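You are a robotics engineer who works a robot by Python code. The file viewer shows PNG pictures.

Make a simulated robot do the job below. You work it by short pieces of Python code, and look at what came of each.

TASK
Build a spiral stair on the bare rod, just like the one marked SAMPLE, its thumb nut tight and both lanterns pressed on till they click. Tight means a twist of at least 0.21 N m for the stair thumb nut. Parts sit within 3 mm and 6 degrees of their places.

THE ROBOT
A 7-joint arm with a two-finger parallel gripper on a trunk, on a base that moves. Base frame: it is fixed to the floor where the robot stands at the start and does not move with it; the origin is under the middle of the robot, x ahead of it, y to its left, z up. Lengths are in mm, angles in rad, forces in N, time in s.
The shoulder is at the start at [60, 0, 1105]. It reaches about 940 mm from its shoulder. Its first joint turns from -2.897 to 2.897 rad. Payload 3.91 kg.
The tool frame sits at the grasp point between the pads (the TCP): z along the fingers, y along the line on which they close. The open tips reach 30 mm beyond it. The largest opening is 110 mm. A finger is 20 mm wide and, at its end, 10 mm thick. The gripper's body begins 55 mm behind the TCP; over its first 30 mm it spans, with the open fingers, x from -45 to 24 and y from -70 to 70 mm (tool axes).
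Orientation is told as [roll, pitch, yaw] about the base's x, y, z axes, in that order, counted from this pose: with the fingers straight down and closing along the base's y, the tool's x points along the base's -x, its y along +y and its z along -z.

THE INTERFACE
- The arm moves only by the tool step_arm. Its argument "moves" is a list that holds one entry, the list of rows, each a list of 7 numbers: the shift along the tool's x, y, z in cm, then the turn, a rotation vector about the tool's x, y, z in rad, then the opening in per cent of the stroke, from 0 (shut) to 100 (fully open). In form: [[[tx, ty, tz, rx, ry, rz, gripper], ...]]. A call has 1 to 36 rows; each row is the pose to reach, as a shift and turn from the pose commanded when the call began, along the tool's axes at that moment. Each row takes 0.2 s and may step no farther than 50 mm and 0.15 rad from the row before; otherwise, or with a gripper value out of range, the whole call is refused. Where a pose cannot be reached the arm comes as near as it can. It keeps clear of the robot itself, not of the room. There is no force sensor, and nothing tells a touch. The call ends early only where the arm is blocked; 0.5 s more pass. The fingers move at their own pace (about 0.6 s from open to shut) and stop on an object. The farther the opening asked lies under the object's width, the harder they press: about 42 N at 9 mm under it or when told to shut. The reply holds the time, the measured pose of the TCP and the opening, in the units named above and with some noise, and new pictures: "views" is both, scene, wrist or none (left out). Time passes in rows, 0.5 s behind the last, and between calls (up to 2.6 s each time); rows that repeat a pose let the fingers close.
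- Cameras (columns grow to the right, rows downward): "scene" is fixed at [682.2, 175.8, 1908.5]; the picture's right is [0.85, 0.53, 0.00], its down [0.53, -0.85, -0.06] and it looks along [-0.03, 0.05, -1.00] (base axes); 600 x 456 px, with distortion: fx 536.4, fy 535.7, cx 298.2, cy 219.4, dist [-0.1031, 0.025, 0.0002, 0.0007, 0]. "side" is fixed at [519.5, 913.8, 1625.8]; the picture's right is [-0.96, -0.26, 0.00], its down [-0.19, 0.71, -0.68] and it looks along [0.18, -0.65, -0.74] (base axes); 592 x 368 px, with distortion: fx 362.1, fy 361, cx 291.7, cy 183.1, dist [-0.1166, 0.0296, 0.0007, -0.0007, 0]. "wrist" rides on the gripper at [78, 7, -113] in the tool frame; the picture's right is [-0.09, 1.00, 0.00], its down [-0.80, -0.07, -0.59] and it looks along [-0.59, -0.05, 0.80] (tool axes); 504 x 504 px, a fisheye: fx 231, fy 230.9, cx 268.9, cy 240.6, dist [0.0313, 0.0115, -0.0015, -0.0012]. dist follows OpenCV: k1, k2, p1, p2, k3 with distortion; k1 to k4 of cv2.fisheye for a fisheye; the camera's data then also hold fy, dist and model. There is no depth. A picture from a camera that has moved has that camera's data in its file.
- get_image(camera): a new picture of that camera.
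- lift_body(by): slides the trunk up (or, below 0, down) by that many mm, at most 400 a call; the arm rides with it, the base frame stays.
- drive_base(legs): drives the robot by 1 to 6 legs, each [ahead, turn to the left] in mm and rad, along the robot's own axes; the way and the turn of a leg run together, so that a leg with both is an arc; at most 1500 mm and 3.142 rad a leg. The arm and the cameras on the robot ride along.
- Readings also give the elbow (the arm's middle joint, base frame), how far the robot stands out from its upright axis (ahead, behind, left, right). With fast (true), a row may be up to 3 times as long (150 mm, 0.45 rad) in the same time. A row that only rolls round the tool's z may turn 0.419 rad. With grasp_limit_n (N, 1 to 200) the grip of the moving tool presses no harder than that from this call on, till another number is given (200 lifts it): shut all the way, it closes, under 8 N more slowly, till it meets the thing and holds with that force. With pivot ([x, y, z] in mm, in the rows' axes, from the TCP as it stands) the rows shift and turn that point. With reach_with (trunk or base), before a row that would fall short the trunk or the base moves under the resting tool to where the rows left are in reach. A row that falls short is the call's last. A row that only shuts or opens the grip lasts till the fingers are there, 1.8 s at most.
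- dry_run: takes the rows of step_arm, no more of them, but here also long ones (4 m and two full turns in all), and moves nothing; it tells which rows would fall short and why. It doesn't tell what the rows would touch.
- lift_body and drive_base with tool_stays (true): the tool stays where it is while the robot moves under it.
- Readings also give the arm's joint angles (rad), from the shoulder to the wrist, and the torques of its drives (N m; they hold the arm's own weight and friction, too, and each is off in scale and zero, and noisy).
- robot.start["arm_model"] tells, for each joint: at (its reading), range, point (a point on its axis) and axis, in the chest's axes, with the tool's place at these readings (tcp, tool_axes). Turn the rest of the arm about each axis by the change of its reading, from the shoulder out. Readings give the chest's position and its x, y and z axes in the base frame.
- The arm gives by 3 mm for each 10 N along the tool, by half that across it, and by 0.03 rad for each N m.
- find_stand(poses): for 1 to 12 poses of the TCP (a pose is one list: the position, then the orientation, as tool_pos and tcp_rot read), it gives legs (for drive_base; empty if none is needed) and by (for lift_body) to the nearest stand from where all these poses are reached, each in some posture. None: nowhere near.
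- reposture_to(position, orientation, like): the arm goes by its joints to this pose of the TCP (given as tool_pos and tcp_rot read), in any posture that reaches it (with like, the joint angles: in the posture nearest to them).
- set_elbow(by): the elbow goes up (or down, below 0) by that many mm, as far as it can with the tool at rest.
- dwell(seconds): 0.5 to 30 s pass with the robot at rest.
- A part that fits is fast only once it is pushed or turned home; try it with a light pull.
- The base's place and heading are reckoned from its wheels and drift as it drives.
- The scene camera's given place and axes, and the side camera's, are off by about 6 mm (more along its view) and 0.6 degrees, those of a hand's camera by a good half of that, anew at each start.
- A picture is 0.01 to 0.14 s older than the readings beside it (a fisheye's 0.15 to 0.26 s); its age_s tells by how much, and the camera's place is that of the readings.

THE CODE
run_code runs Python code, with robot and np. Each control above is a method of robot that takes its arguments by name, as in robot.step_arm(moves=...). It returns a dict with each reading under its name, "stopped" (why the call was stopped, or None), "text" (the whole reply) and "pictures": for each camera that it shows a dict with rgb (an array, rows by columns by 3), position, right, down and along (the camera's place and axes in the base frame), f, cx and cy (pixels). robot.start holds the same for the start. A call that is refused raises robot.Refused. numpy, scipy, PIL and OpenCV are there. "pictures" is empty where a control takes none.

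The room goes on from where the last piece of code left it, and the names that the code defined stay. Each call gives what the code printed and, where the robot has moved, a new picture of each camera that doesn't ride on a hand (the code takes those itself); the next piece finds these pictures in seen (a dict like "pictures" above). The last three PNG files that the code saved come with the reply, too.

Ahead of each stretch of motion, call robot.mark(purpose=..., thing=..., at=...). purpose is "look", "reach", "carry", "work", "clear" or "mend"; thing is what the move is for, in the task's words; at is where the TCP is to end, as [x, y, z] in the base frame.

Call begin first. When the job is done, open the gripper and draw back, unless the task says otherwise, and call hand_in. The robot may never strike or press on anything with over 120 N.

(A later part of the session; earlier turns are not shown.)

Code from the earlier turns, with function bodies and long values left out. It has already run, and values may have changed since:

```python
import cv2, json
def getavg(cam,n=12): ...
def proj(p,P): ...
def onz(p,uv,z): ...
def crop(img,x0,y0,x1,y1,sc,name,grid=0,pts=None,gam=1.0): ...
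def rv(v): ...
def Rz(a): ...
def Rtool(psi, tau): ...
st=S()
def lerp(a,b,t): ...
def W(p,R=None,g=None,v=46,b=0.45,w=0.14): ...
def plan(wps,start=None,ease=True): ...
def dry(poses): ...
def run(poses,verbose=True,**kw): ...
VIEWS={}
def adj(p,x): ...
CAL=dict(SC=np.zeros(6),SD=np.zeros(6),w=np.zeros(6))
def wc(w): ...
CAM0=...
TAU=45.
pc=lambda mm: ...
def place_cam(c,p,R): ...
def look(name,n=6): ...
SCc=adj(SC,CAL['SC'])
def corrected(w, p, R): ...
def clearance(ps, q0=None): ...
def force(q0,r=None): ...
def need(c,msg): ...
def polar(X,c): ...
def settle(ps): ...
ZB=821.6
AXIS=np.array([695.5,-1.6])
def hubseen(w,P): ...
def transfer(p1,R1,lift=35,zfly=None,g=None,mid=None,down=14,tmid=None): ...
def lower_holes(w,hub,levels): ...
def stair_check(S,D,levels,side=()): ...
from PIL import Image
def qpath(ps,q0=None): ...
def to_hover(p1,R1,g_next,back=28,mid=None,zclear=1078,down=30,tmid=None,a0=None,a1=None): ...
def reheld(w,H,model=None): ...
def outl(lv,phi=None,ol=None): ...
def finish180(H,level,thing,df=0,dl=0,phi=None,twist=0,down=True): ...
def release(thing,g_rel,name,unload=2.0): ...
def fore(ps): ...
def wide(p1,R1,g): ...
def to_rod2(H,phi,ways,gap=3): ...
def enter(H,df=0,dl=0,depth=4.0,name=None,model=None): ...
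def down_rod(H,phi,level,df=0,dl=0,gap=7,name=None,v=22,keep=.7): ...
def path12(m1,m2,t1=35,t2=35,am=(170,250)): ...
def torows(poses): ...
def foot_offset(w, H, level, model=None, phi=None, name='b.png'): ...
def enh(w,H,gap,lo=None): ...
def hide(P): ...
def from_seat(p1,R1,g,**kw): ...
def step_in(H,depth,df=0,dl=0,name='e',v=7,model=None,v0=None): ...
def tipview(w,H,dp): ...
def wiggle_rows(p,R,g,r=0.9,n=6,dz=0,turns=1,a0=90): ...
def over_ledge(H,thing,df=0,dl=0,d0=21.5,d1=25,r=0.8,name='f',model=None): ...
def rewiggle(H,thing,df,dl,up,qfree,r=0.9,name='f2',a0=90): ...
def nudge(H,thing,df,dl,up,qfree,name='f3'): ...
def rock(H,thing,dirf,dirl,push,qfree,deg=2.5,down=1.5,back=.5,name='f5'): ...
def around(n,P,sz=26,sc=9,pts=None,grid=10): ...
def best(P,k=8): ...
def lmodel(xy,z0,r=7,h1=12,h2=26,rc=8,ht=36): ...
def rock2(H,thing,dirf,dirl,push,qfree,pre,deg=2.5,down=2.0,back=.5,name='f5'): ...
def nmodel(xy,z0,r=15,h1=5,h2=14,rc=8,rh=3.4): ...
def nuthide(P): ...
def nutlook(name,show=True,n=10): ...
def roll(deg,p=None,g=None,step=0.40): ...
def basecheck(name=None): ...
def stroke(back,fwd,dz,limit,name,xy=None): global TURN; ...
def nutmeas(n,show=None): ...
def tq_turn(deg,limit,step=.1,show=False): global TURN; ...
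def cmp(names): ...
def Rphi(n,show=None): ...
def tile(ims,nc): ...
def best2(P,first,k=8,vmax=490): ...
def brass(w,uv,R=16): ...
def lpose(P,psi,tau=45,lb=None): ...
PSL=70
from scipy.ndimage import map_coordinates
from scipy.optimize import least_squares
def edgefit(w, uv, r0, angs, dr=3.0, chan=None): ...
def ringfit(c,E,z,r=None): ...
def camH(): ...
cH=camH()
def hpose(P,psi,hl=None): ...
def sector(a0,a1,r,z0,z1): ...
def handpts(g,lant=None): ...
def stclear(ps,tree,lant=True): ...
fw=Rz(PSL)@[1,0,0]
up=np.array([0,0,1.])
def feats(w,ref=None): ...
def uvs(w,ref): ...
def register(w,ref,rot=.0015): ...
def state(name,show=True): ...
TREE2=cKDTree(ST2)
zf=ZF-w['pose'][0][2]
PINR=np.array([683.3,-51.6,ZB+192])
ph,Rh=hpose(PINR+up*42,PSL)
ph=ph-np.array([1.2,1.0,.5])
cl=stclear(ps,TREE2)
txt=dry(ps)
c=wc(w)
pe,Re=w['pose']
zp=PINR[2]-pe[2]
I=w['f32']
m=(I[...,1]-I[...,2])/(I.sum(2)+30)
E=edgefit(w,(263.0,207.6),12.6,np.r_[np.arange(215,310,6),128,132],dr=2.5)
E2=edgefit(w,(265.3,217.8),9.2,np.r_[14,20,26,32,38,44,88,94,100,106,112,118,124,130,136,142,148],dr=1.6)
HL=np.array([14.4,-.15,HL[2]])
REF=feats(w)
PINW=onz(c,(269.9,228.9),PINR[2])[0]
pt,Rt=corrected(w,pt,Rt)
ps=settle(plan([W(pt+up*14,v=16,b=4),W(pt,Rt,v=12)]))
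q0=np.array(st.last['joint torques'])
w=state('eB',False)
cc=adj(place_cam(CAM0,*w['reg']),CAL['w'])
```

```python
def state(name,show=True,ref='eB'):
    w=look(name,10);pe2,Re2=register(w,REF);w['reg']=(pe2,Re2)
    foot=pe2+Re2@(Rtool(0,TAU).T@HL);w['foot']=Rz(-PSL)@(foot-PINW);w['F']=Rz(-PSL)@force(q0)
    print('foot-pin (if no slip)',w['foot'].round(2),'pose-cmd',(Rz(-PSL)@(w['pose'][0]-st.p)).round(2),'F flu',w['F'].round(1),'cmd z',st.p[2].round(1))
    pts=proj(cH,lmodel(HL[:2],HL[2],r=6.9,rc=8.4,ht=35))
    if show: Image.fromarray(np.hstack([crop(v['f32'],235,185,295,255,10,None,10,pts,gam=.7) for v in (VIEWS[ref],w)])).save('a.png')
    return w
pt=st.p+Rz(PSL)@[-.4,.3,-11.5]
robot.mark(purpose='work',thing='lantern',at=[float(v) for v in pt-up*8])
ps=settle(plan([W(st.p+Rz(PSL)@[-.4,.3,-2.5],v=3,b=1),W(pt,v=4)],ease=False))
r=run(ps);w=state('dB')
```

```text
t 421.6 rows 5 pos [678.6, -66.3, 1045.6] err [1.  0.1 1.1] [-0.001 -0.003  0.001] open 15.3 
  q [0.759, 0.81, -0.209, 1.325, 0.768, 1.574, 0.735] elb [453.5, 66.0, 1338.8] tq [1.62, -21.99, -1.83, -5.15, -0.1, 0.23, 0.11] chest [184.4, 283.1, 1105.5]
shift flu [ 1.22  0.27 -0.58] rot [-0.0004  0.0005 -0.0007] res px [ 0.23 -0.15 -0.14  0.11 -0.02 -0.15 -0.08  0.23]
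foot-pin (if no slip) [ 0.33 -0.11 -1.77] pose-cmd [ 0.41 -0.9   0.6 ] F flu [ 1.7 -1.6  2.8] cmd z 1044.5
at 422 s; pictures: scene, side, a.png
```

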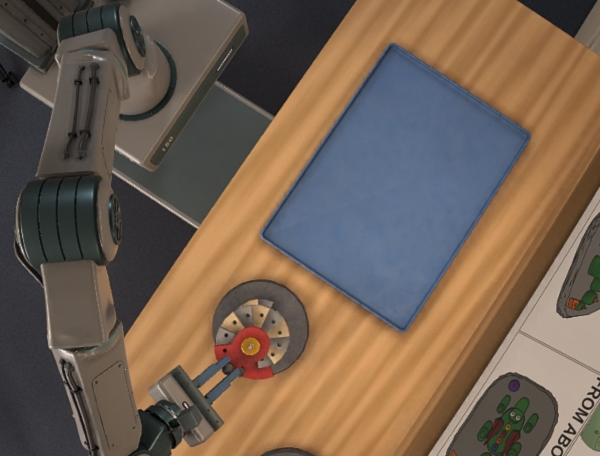

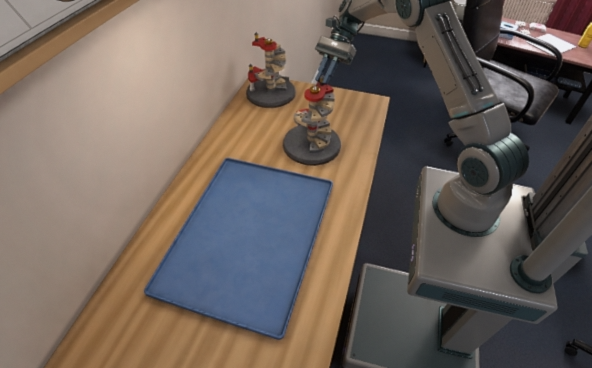

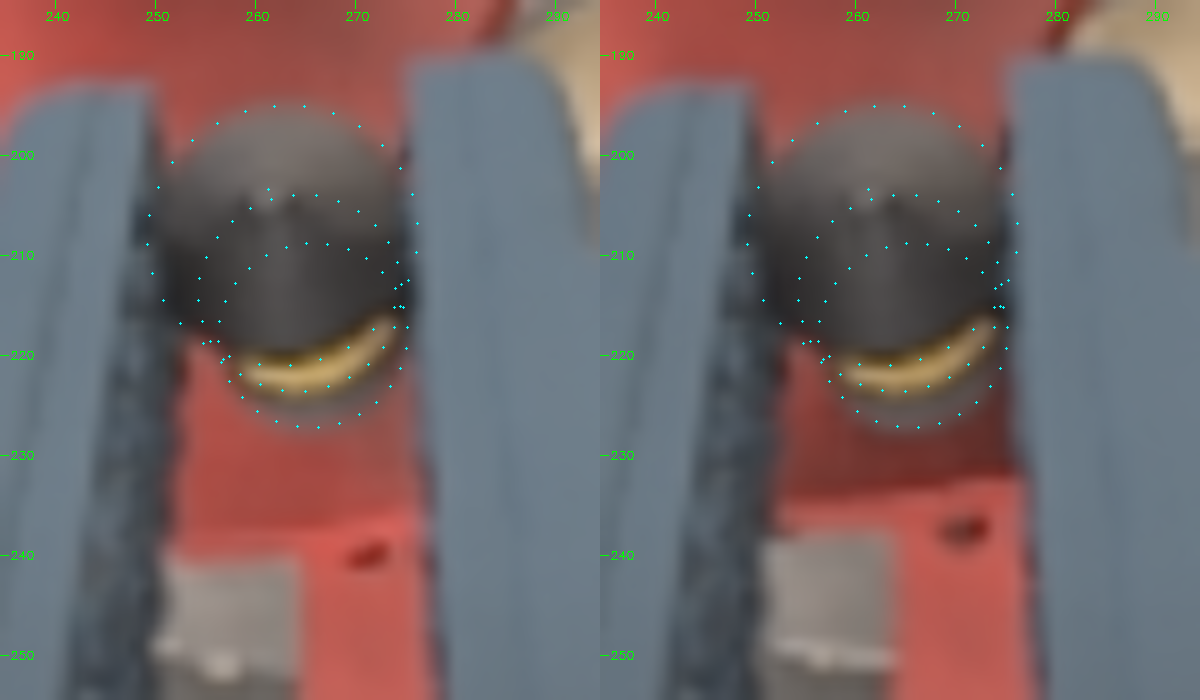

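```python
ZC=st.p[2]
pt=st.p-up*8.0+Rz(PSL)@[-.2,.2,0]
robot.mark(purpose='work',thing='lantern',at=[float(v) for v in pt])
ps=plan([W(pt,v=2.0)],ease=False);ps=ps[:-1]+[lerp(ps[-2],ps[-1],.75),ps[-1]]
r=run(ps);w=state('d2B')
```

```text
t 423.1 rows 6 pos [678.3, -66.4, 1045.1] err [0.9 0.1 8.6] [ 0.006 -0.011  0.001] open 15.3 
  q [0.764, 0.815, -0.206, 1.323, 0.775, 1.578, 0.73] elb [454.5, 60.5, 1339.3] tq [1.15, -12.66, -2.65, -1.13, -2.53, -1.18, 0.06] chest [185.3, 283.8, 1105.9]
shift flu [1.08 0.09 0.47] rot [-0.0003  0.     -0.0003] res px [ 0.17  0.01 -0.11  0.13 -0.06 -0.18  0.02  0.07]
foot-pin (if no slip) [ 0.46 -0.17 -2.61] pose-cmd [ 0.59 -0.84  6.58] F flu [ 1.  -4.4 19.1] cmd z 1036.5
at 423 s; pictures: scene, side, a.png
```

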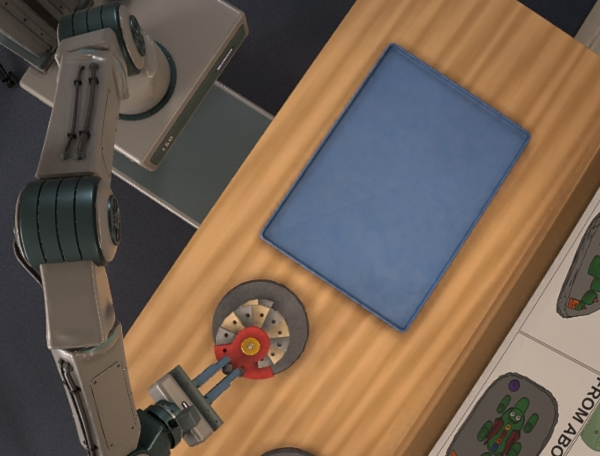

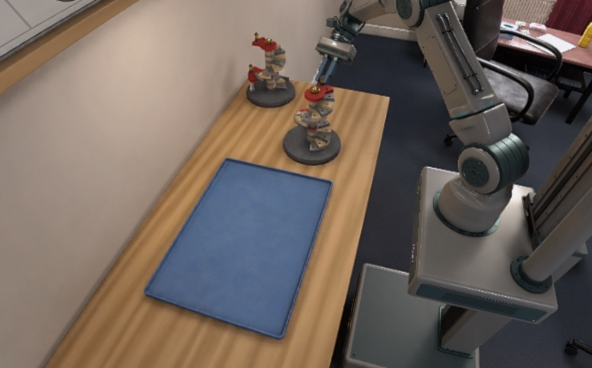

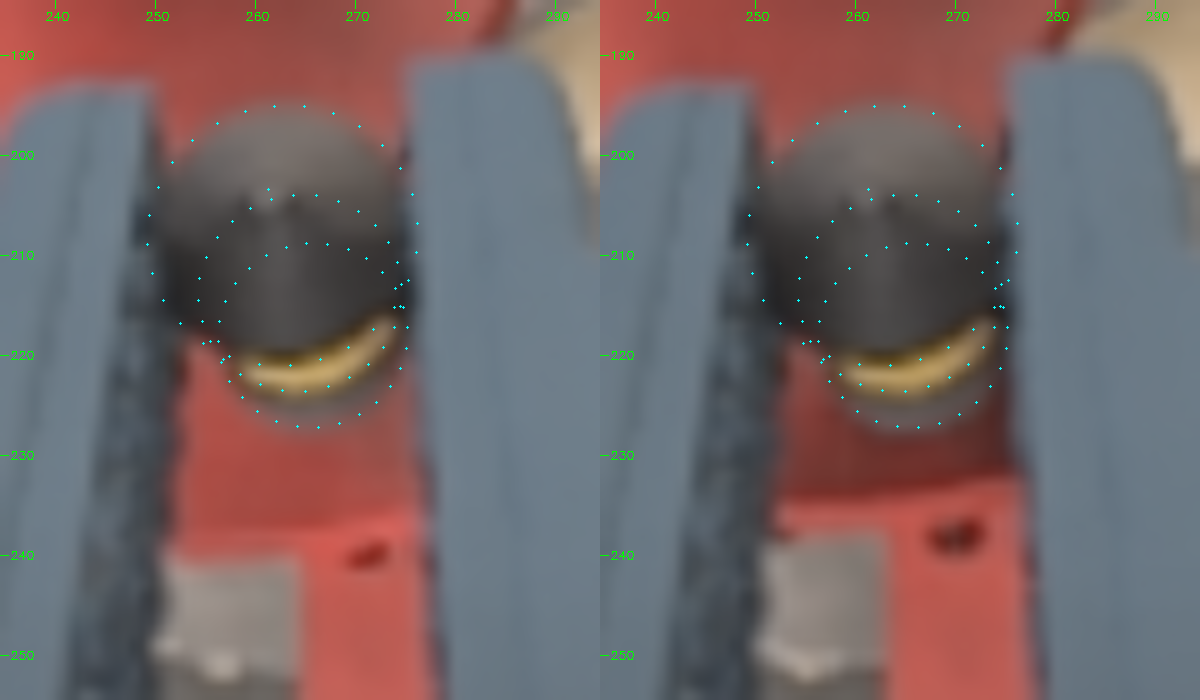

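```python
pt=st.p.copy();pt[2]=1046.4
robot.mark(purpose='work',thing='lantern',at=[float(v) for v in pt])
ps=plan([W(pt-up*3,v=4,b=1),W(pt,v=1.8)],ease=False);ps=ps[:-1]+[lerp(ps[-2],ps[-1],.75),ps[-1]]
r=run(ps);w=state('pB')
```

```text
t 424.3 rows 5 pos [678.4, -66.1, 1045.7] err [ 1.   0.4 -0.7] [-0.004 -0.002 -0.003] open 15.3 
  q [0.761, 0.805, -0.209, 1.332, 0.768, 1.571, 0.733] elb [451.4, 68.9, 1342.8] tq [0.62, -26.51, -1.84, -6.31, 0.2, 1.4, 0.21] chest [186.3, 282.0, 1104.6]
shift flu [ 0.62 -0.11 -1.28] rot [-0.0001  0.0002 -0.0002] res px [ 0.13 -0.12 -0.13  0.16  0.06 -0.09 -0.07  0.07]
foot-pin (if no slip) [ 0.25 -0.24 -1.81] pose-cmd [ 1.15 -0.79 -0.65] F flu [ 1.  -3.5 -4.3] cmd z 1046.4
at 424 s; pictures: scene, side, a.png
```

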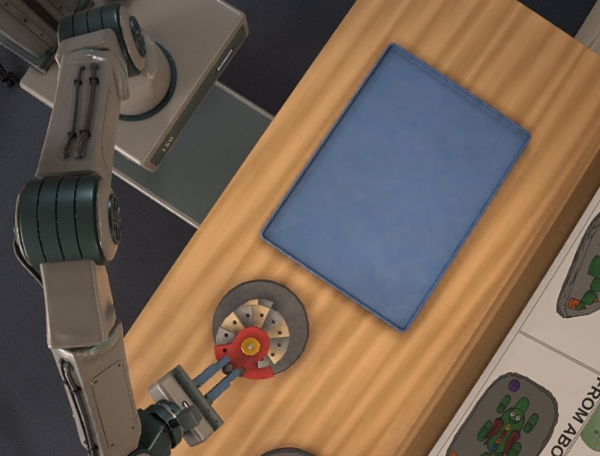

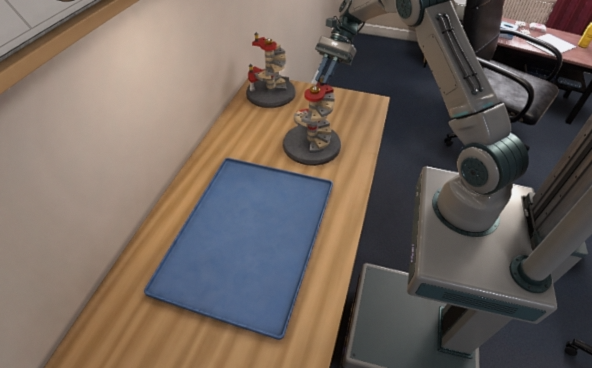

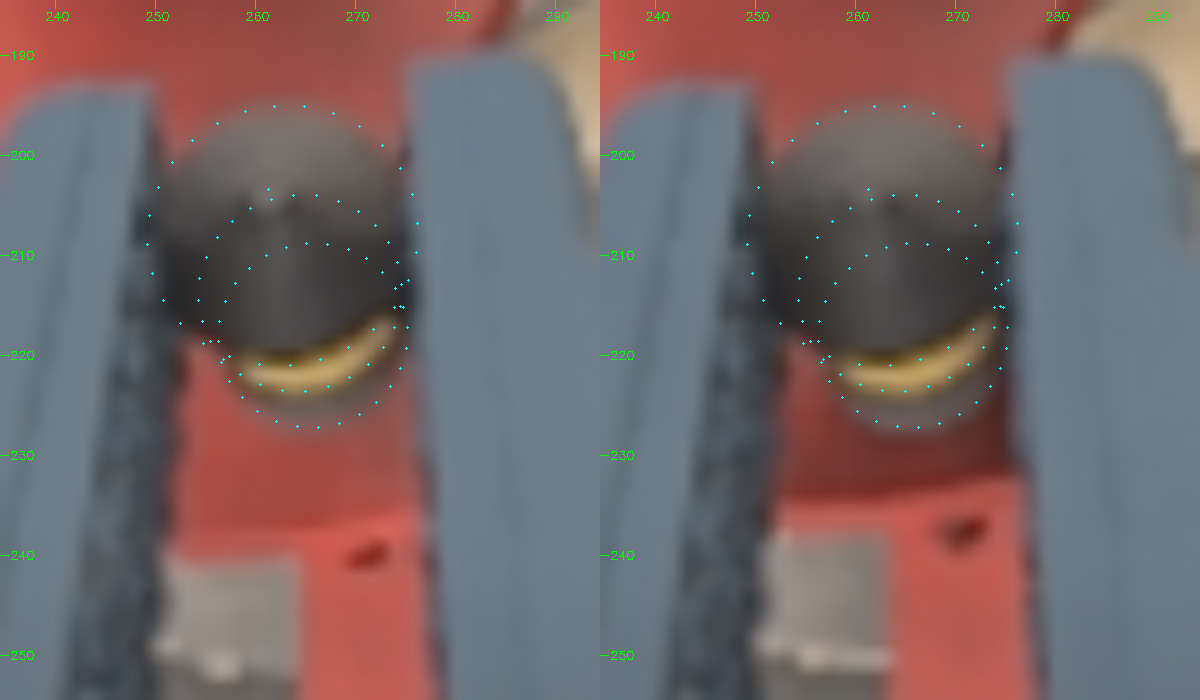

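```python
for n in ('eA','dA','d2A','d3A','pA','p2A','d4A','p3A','eB','dB','d2B','pB'):
    I=VIEWS[n]['f32'];a=I[229:232,256:274,0].mean();b=I[180:186,245:280,0].mean();f_=I[200:212,279:286].mean()
    print(n,round(a,1),round(b,1),round(a/f_,3))
ims=[crop(VIEWS[n]['f32'],195,115,325,255,4,None,20,gam=.7) for n in ('dB','d2B','pB')]
Image.fromarray(np.hstack(ims)).save('a.png')
A_,B_,C_=[VIEWS[n]['f32'] for n in ('dB','d2B','pB')]
ims=[crop(128+3*(X-Y),195,115,325,255,4,None,20) for X,Y in ((B_,A_),(C_,B_),(C_,A_))]
Image.fromarray(np.hstack(ims)).save('b.png')
```

```text
eA 120.6 93.3 1.599
dA 80.4 110.5 1.066
d2A 74.5 105.7 1.012
d3A 73.5 105.5 0.996
pA 78.7 107.0 1.049
p2A 93.6 103.1 1.282
d4A 71.4 103.1 0.987
p3A 81.1 103.3 1.117
eB 134.5 111.8 1.466
dB 77.6 113.1 0.88
d2B 74.0 111.8 0.841
pB 76.5 113.6 0.854
at 424 s; pictures: a.png, b.png
```

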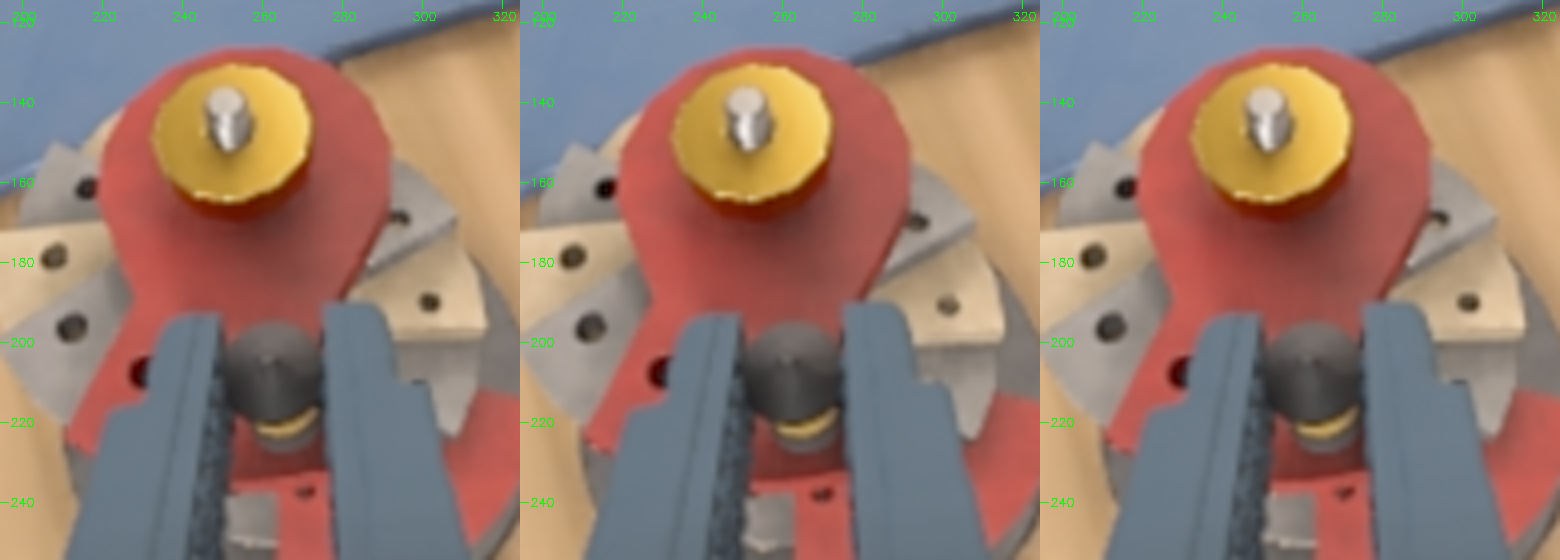

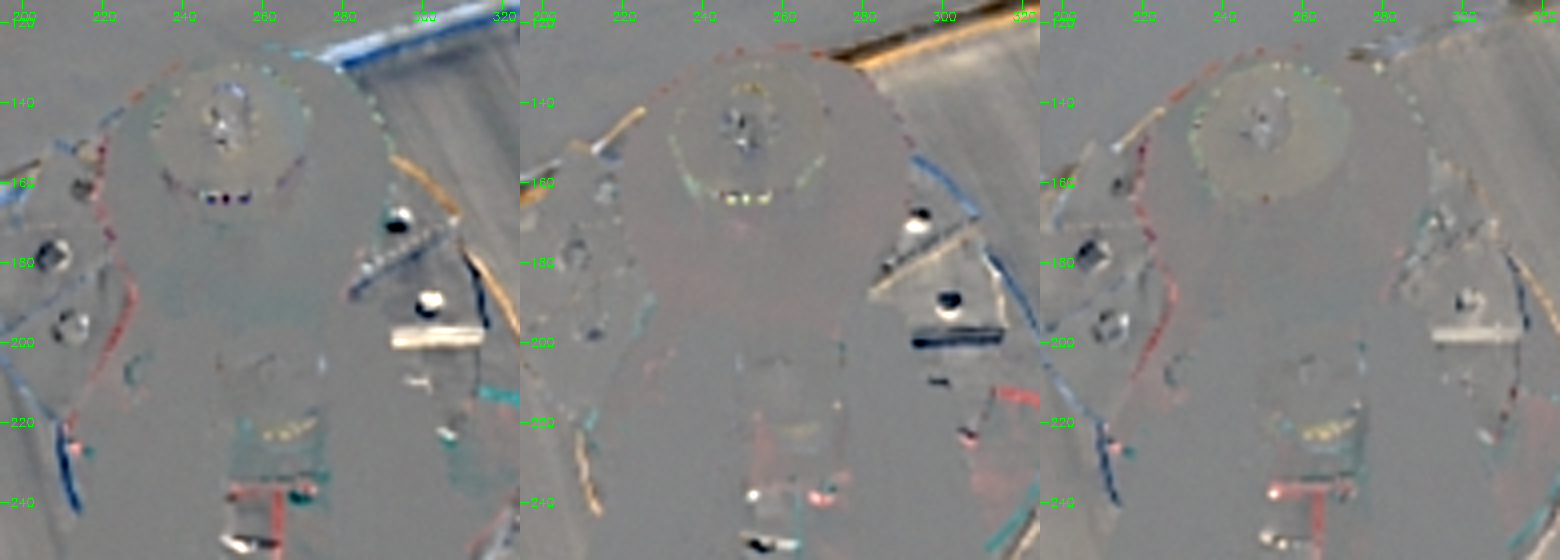

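```python
def plate_align(nref,names_,box=(205,120,300,245)):
    v=VIEWS[nref];pe,Re=v['reg'];c0=adj(place_cam(CAM0,pe,Re),CAL['w'])
    def red(I): return cv2.GaussianBlur(((I[...,0]-I[...,1])/(I.sum(2)+30)).astype(np.float32),(0,0),.8)
    M=red(v['f32']);I=v['f32'];g=np.hypot(*np.gradient(M));blue=cv2.dilate(((I[...,2]>I[...,0]+4)&(np.arange(504)[:,None]>185)).astype(np.uint8),np.ones((7,7)))
    Y,X=np.nonzero((g>.012)&(blue==0));k=(X>box[0])&(X<box[2])&(Y>box[1])&(Y<box[3]);X,Y=X[k],Y[k]
    k=(np.hypot(X-263,Y-212)>19)&(np.hypot(X-252,Y-149)>23.5)&~((Y>231)&(X>262))&(Y<240)&~((X>280)&(Y>165));X,Y=X[k],Y[k]
    P=onz(c0,np.c_[X,Y],1013.3);m0=M[Y,X];ft=pe+Re@(Rtool(0,TAU).T@HL)
    for n in names_:
        M1=red(VIEWS[n]['f32'])
        def f(x):
            Rr=rv(Rz(PSL)@x[3:6]);cc=adj(place_cam(CAM0,ft+Rz(PSL)@x[:3]+Rr@(pe-ft),Rr@Re),CAL['w']);u=proj(cc,P)
            return np.r_[(map_coordinates(M1,[u[:,1],u[:,0]],order=1)-m0*x[6])/.004,x[3:6]/.01]
        s=least_squares(f,np.r_[np.zeros(6),1],loss='soft_l1',x_scale=[1,1,1,.01,.01,.01,.1],diff_step=None);C=np.linalg.inv(s.jac.T@s.jac)
        print(n,'foot vs',nref,'flu',s.x[:3].round(2),'+-',(np.sqrt(np.diag(C))[:3]*2).round(2),'rot',s.x[3:6].round(4),'rms',np.std(s.fun).round(2))
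    return np.c_[X,Y]
U=plate_align('d2B',['dB','pB'])
crop(VIEWS['d2B']['f32'],195,115,325,255,6,'a.png',20,U,gam=.7);
```

```text
dB foot vs d2B flu [-0.16 -0.3   0.39] +- [0. 0. 0.] rot [0.0271 0.009  0.0063] rms 3.8
pB foot vs d2B flu [-0.06  0.   -0.04] +- [0. 0. 0.] rot [ 0.0105  0.0038 -0.0003] rms 2.63
at 424 s; pictures: a.png
```

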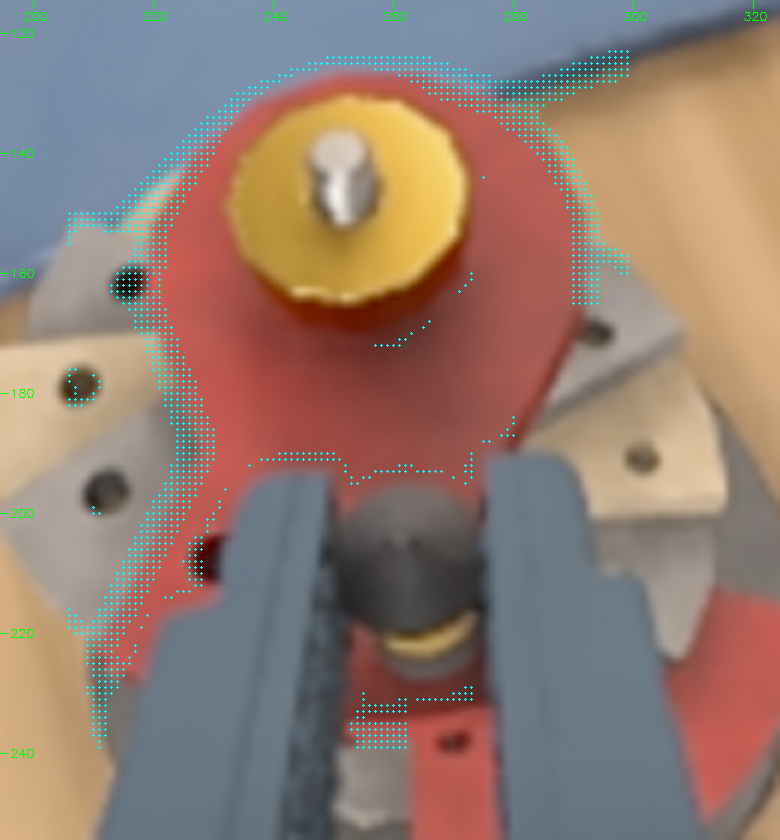

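```python
p_o=st.p-up*1.6
pb=p_o-fw*115+up*45
ps0=[(p_o,st.R.copy(),0.),(p_o,st.R.copy(),pc(32))]
ps1=settle(plan([W(p_o-fw*40+up*22,v=26,b=15),W(pb,g=pc(60),v=40)],start=ps0[-1]))
print(stclear(ps0+ps1,TREE2,False));txt=dry(ps0+ps1);print(txt);need('every row' in txt,'reach')
robot.mark(purpose='clear',thing='lantern',at=[float(v) for v in pb])
r=run(ps0+ps1)
w=look('xB',10)
Image.fromarray(cv2.resize(w['rgb'],None,fx=2,fy=2,interpolation=cv2.INTER_CUBIC)).save('a.png')
S=getavg('scene',12);D=getavg('side',12)
crop(D['f32'],235,20,355,175,7,'b.png',20,gam=.8)
u0,v0=proj(SCc,[*AXIS,950])[0].round().astype(int)
crop(S['f32'],u0-65,v0-70,u0+65,v0+60,7,'c.png',20);
```

```text
[  3.  79. 135.]
every row is in reach
t 426.6 rows 9 pos [638.3, -174.1, 1090.3] err [0.2 0.5 0.5] [ 0.001  0.002 -0.001] open 60.2 
  q [0.941, 0.984, -0.22, 0.848, 0.745, 1.887, 0.815] elb [432.0, 6.8, 1285.8] tq [-0.27, -27.2, -0.86, -6.71, 0.64, 0.52, 0.03] chest [185.8, 282.1, 1104.7]
at 427 s; pictures: scene, side, a.png, b.png, c.png
```

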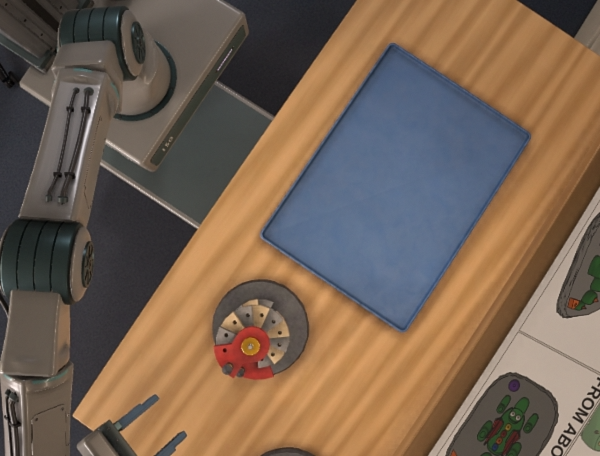

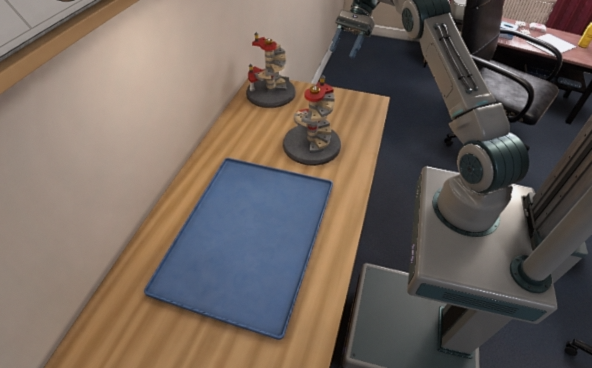

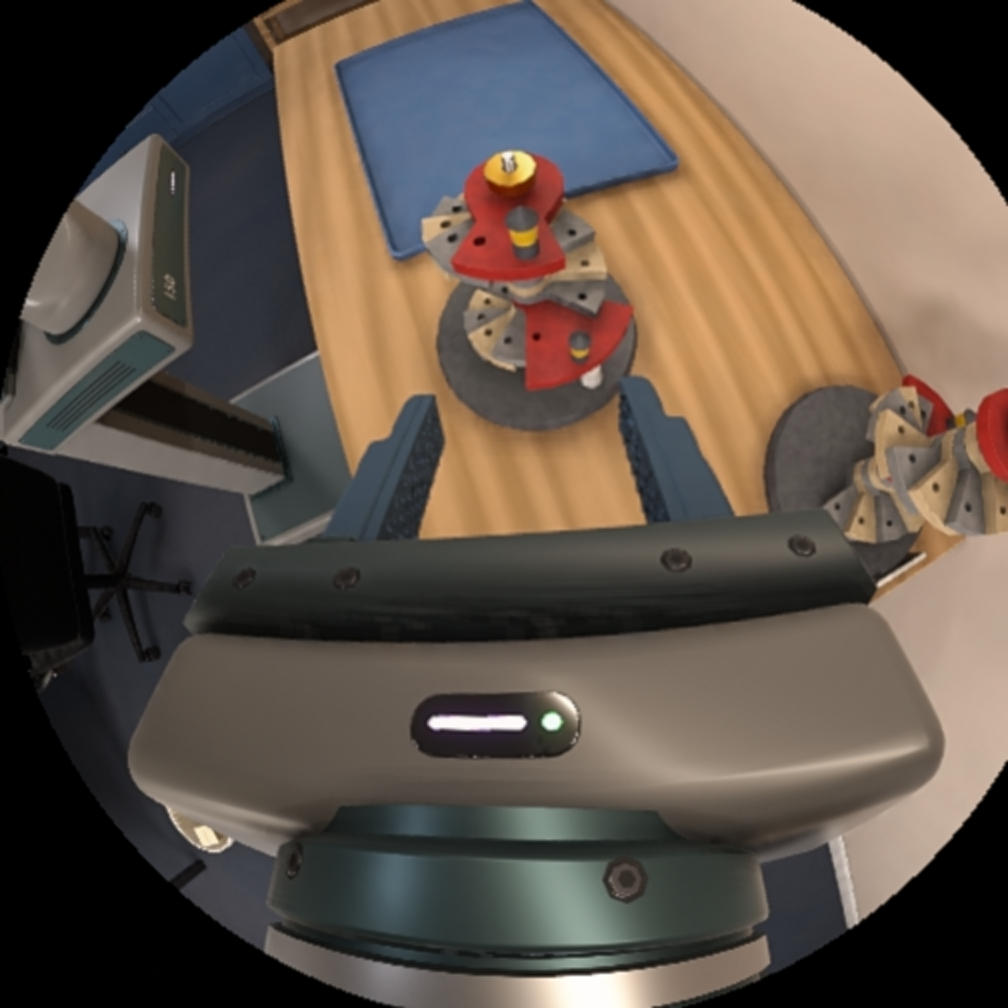

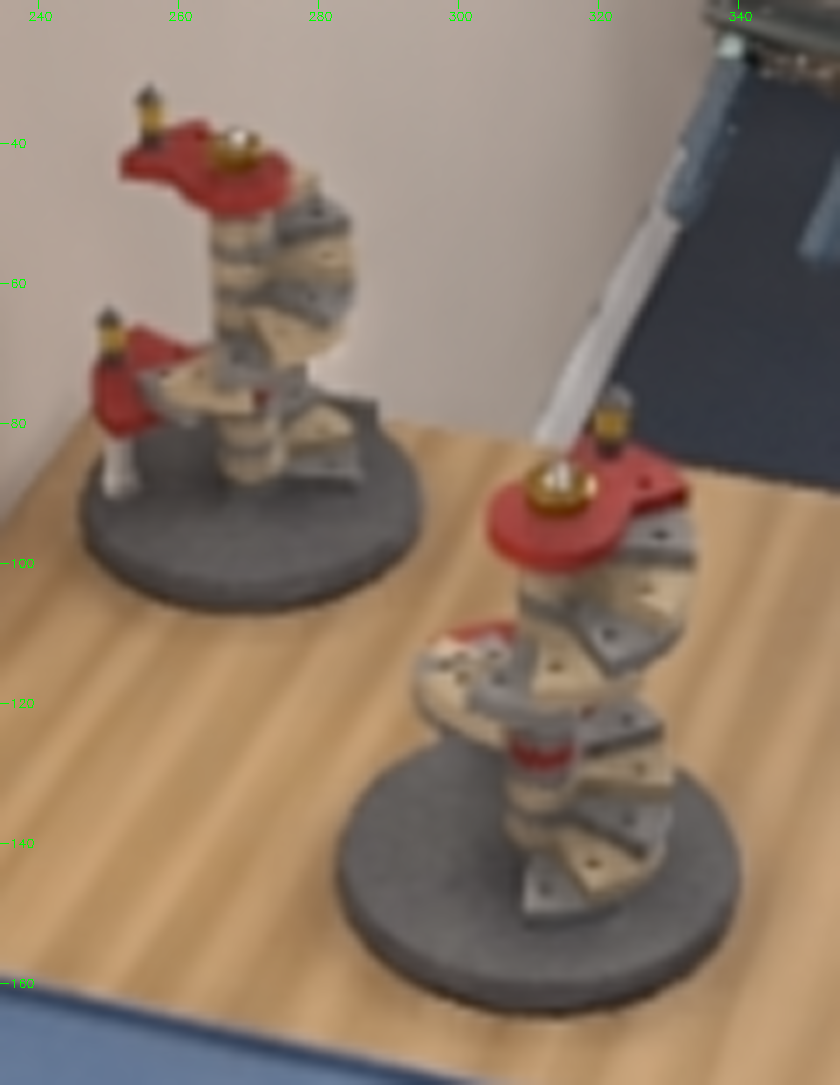

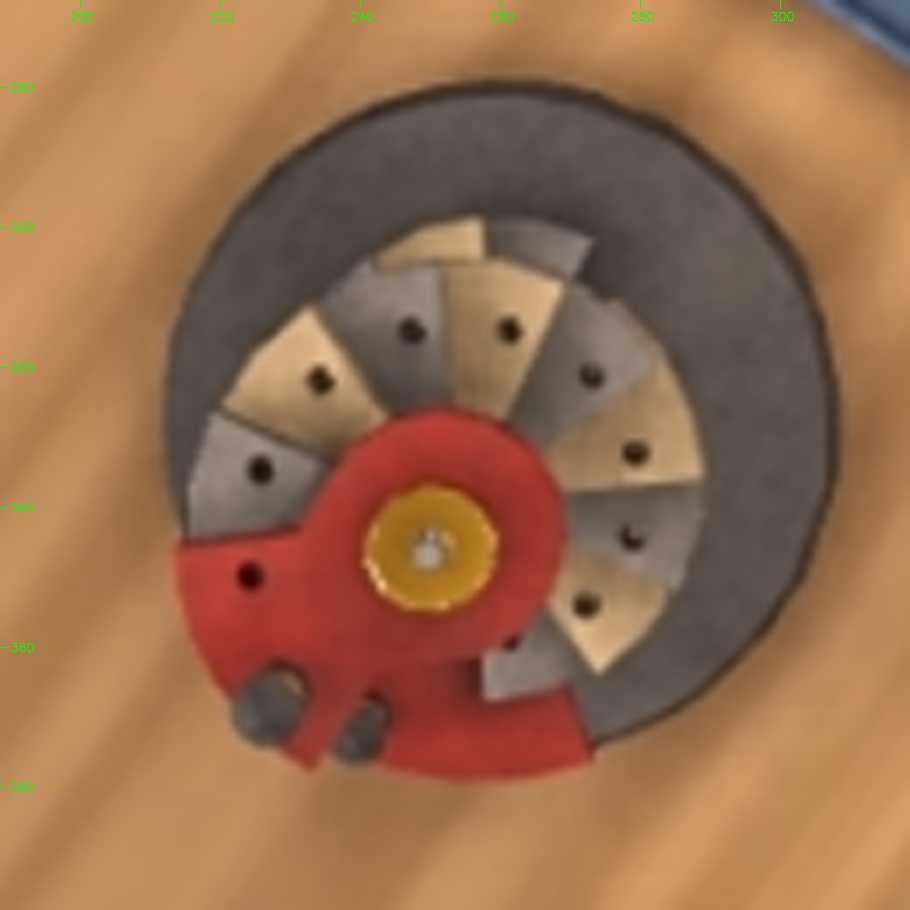

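```python
stair_check(S,D,range(8,16))
c=wc(w)
FE={'h13':(None,977.6,2.2),'h14':(None,989.6,2.3),'h15':(None,1001.6,2.4),'h8':(None,917.6,1.9)}
try:
    pe2,Re2=register(w,REF);c=adj(place_cam(CAM0,pe2,Re2),CAL['w'])
except Exception as e: print(e)
ims=[]
for P in (np.r_[PINW[:2],1013.3],np.array([706.7,-74.4,893.6])):
    u,v=proj(c,P+up*15)[0].round().astype(int)
    for pts in (None,proj(c,lmodel(P[:2],P[2],r=6.9,rc=8.3,ht=35.5))):
        ims.append(crop(w['f32'],u-20,v-24,u+20,v+22,9,None,10,pts,gam=.7))
Image.fromarray(np.hstack(ims)).save('a.png')
crop(w['f32'],200,65,330,225,7,'b.png',20,gam=.8)
s0=robot.start['pictures']['side']['rgb'].astype(np.float32)
Image.fromarray(np.hstack([crop(X,225,20,355,175,5,None,20,gam=.8) for X in (s0,D['f32'])])).save('c.png')
```

```text
8 [-0.4 -0.1] [45.33, 345.38] ideal 344.6 
9 [-0.8 -0.8] [45.11, 14.86] ideal 14.6 
10 [-0.2 -0.3] [46.1, 45.23] ideal 44.6 
11 [-0.3 -0.3] [46.29, 75.14] ideal 74.6 
12 [-0.2  0.1] [46.85, 104.51] ideal 104.6 
13 [0.4 0. ] [46.19, 133.53] ideal 134.6 
14 [0.2 0.3] [45.98, 163.14] ideal 164.6 
15 [-0.   0.5] [45.64, 193.07] ideal 194.6 
shift flu [ 1.27 -0.71 -0.29] rot [-0.0002  0.0012 -0.0007] res px [ 0.1  -0.24 -0.13  0.04  0.19 -0.22 -0.24  0.49]
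at 427 s; pictures: a.png, b.png, c.png
```

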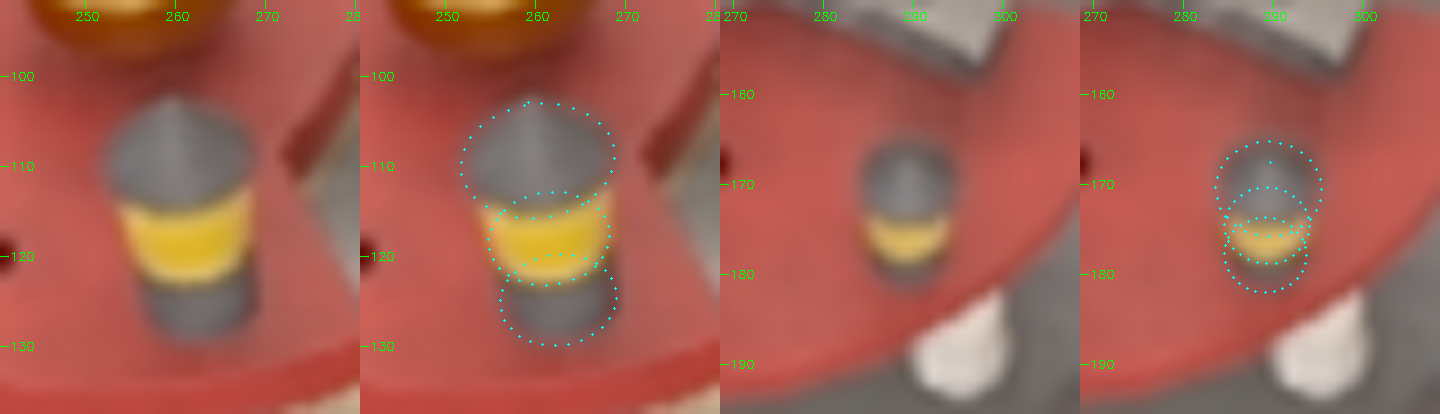

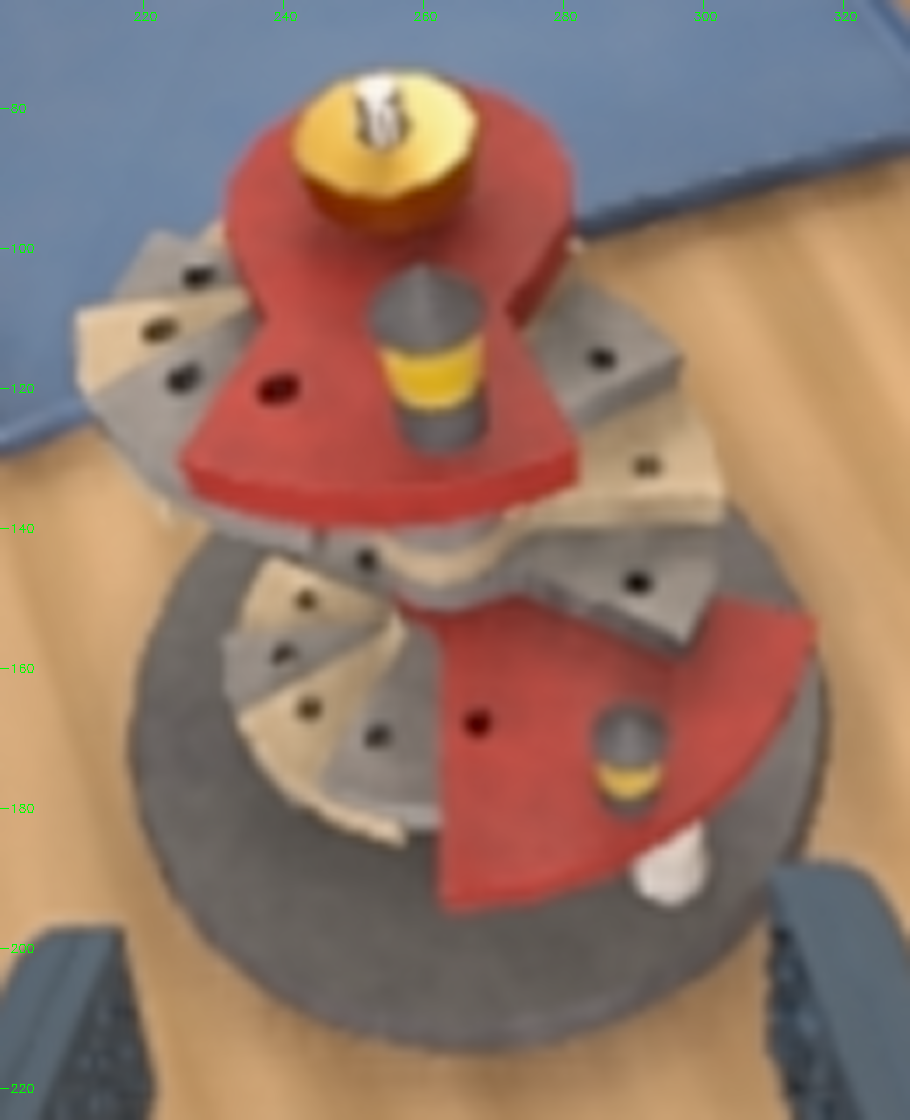

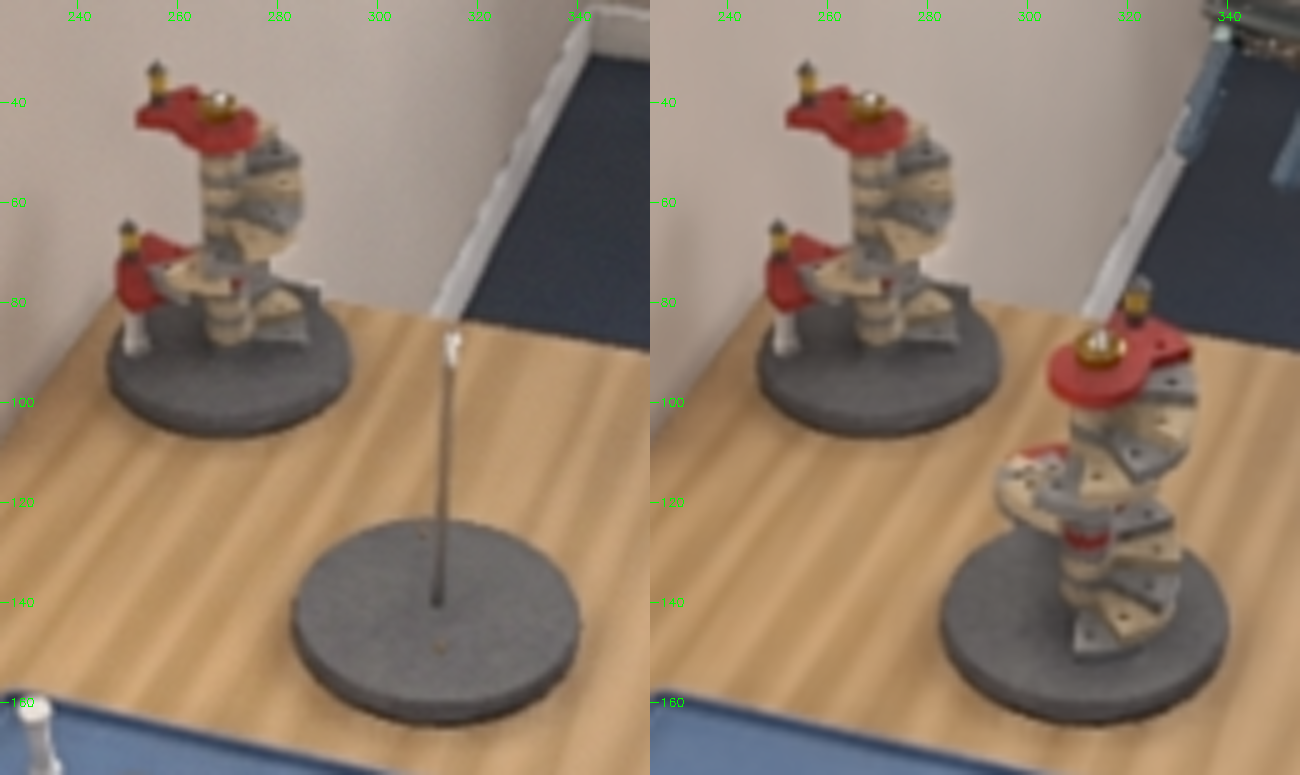

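Request:
hand_in()

```text
Handed in.
```

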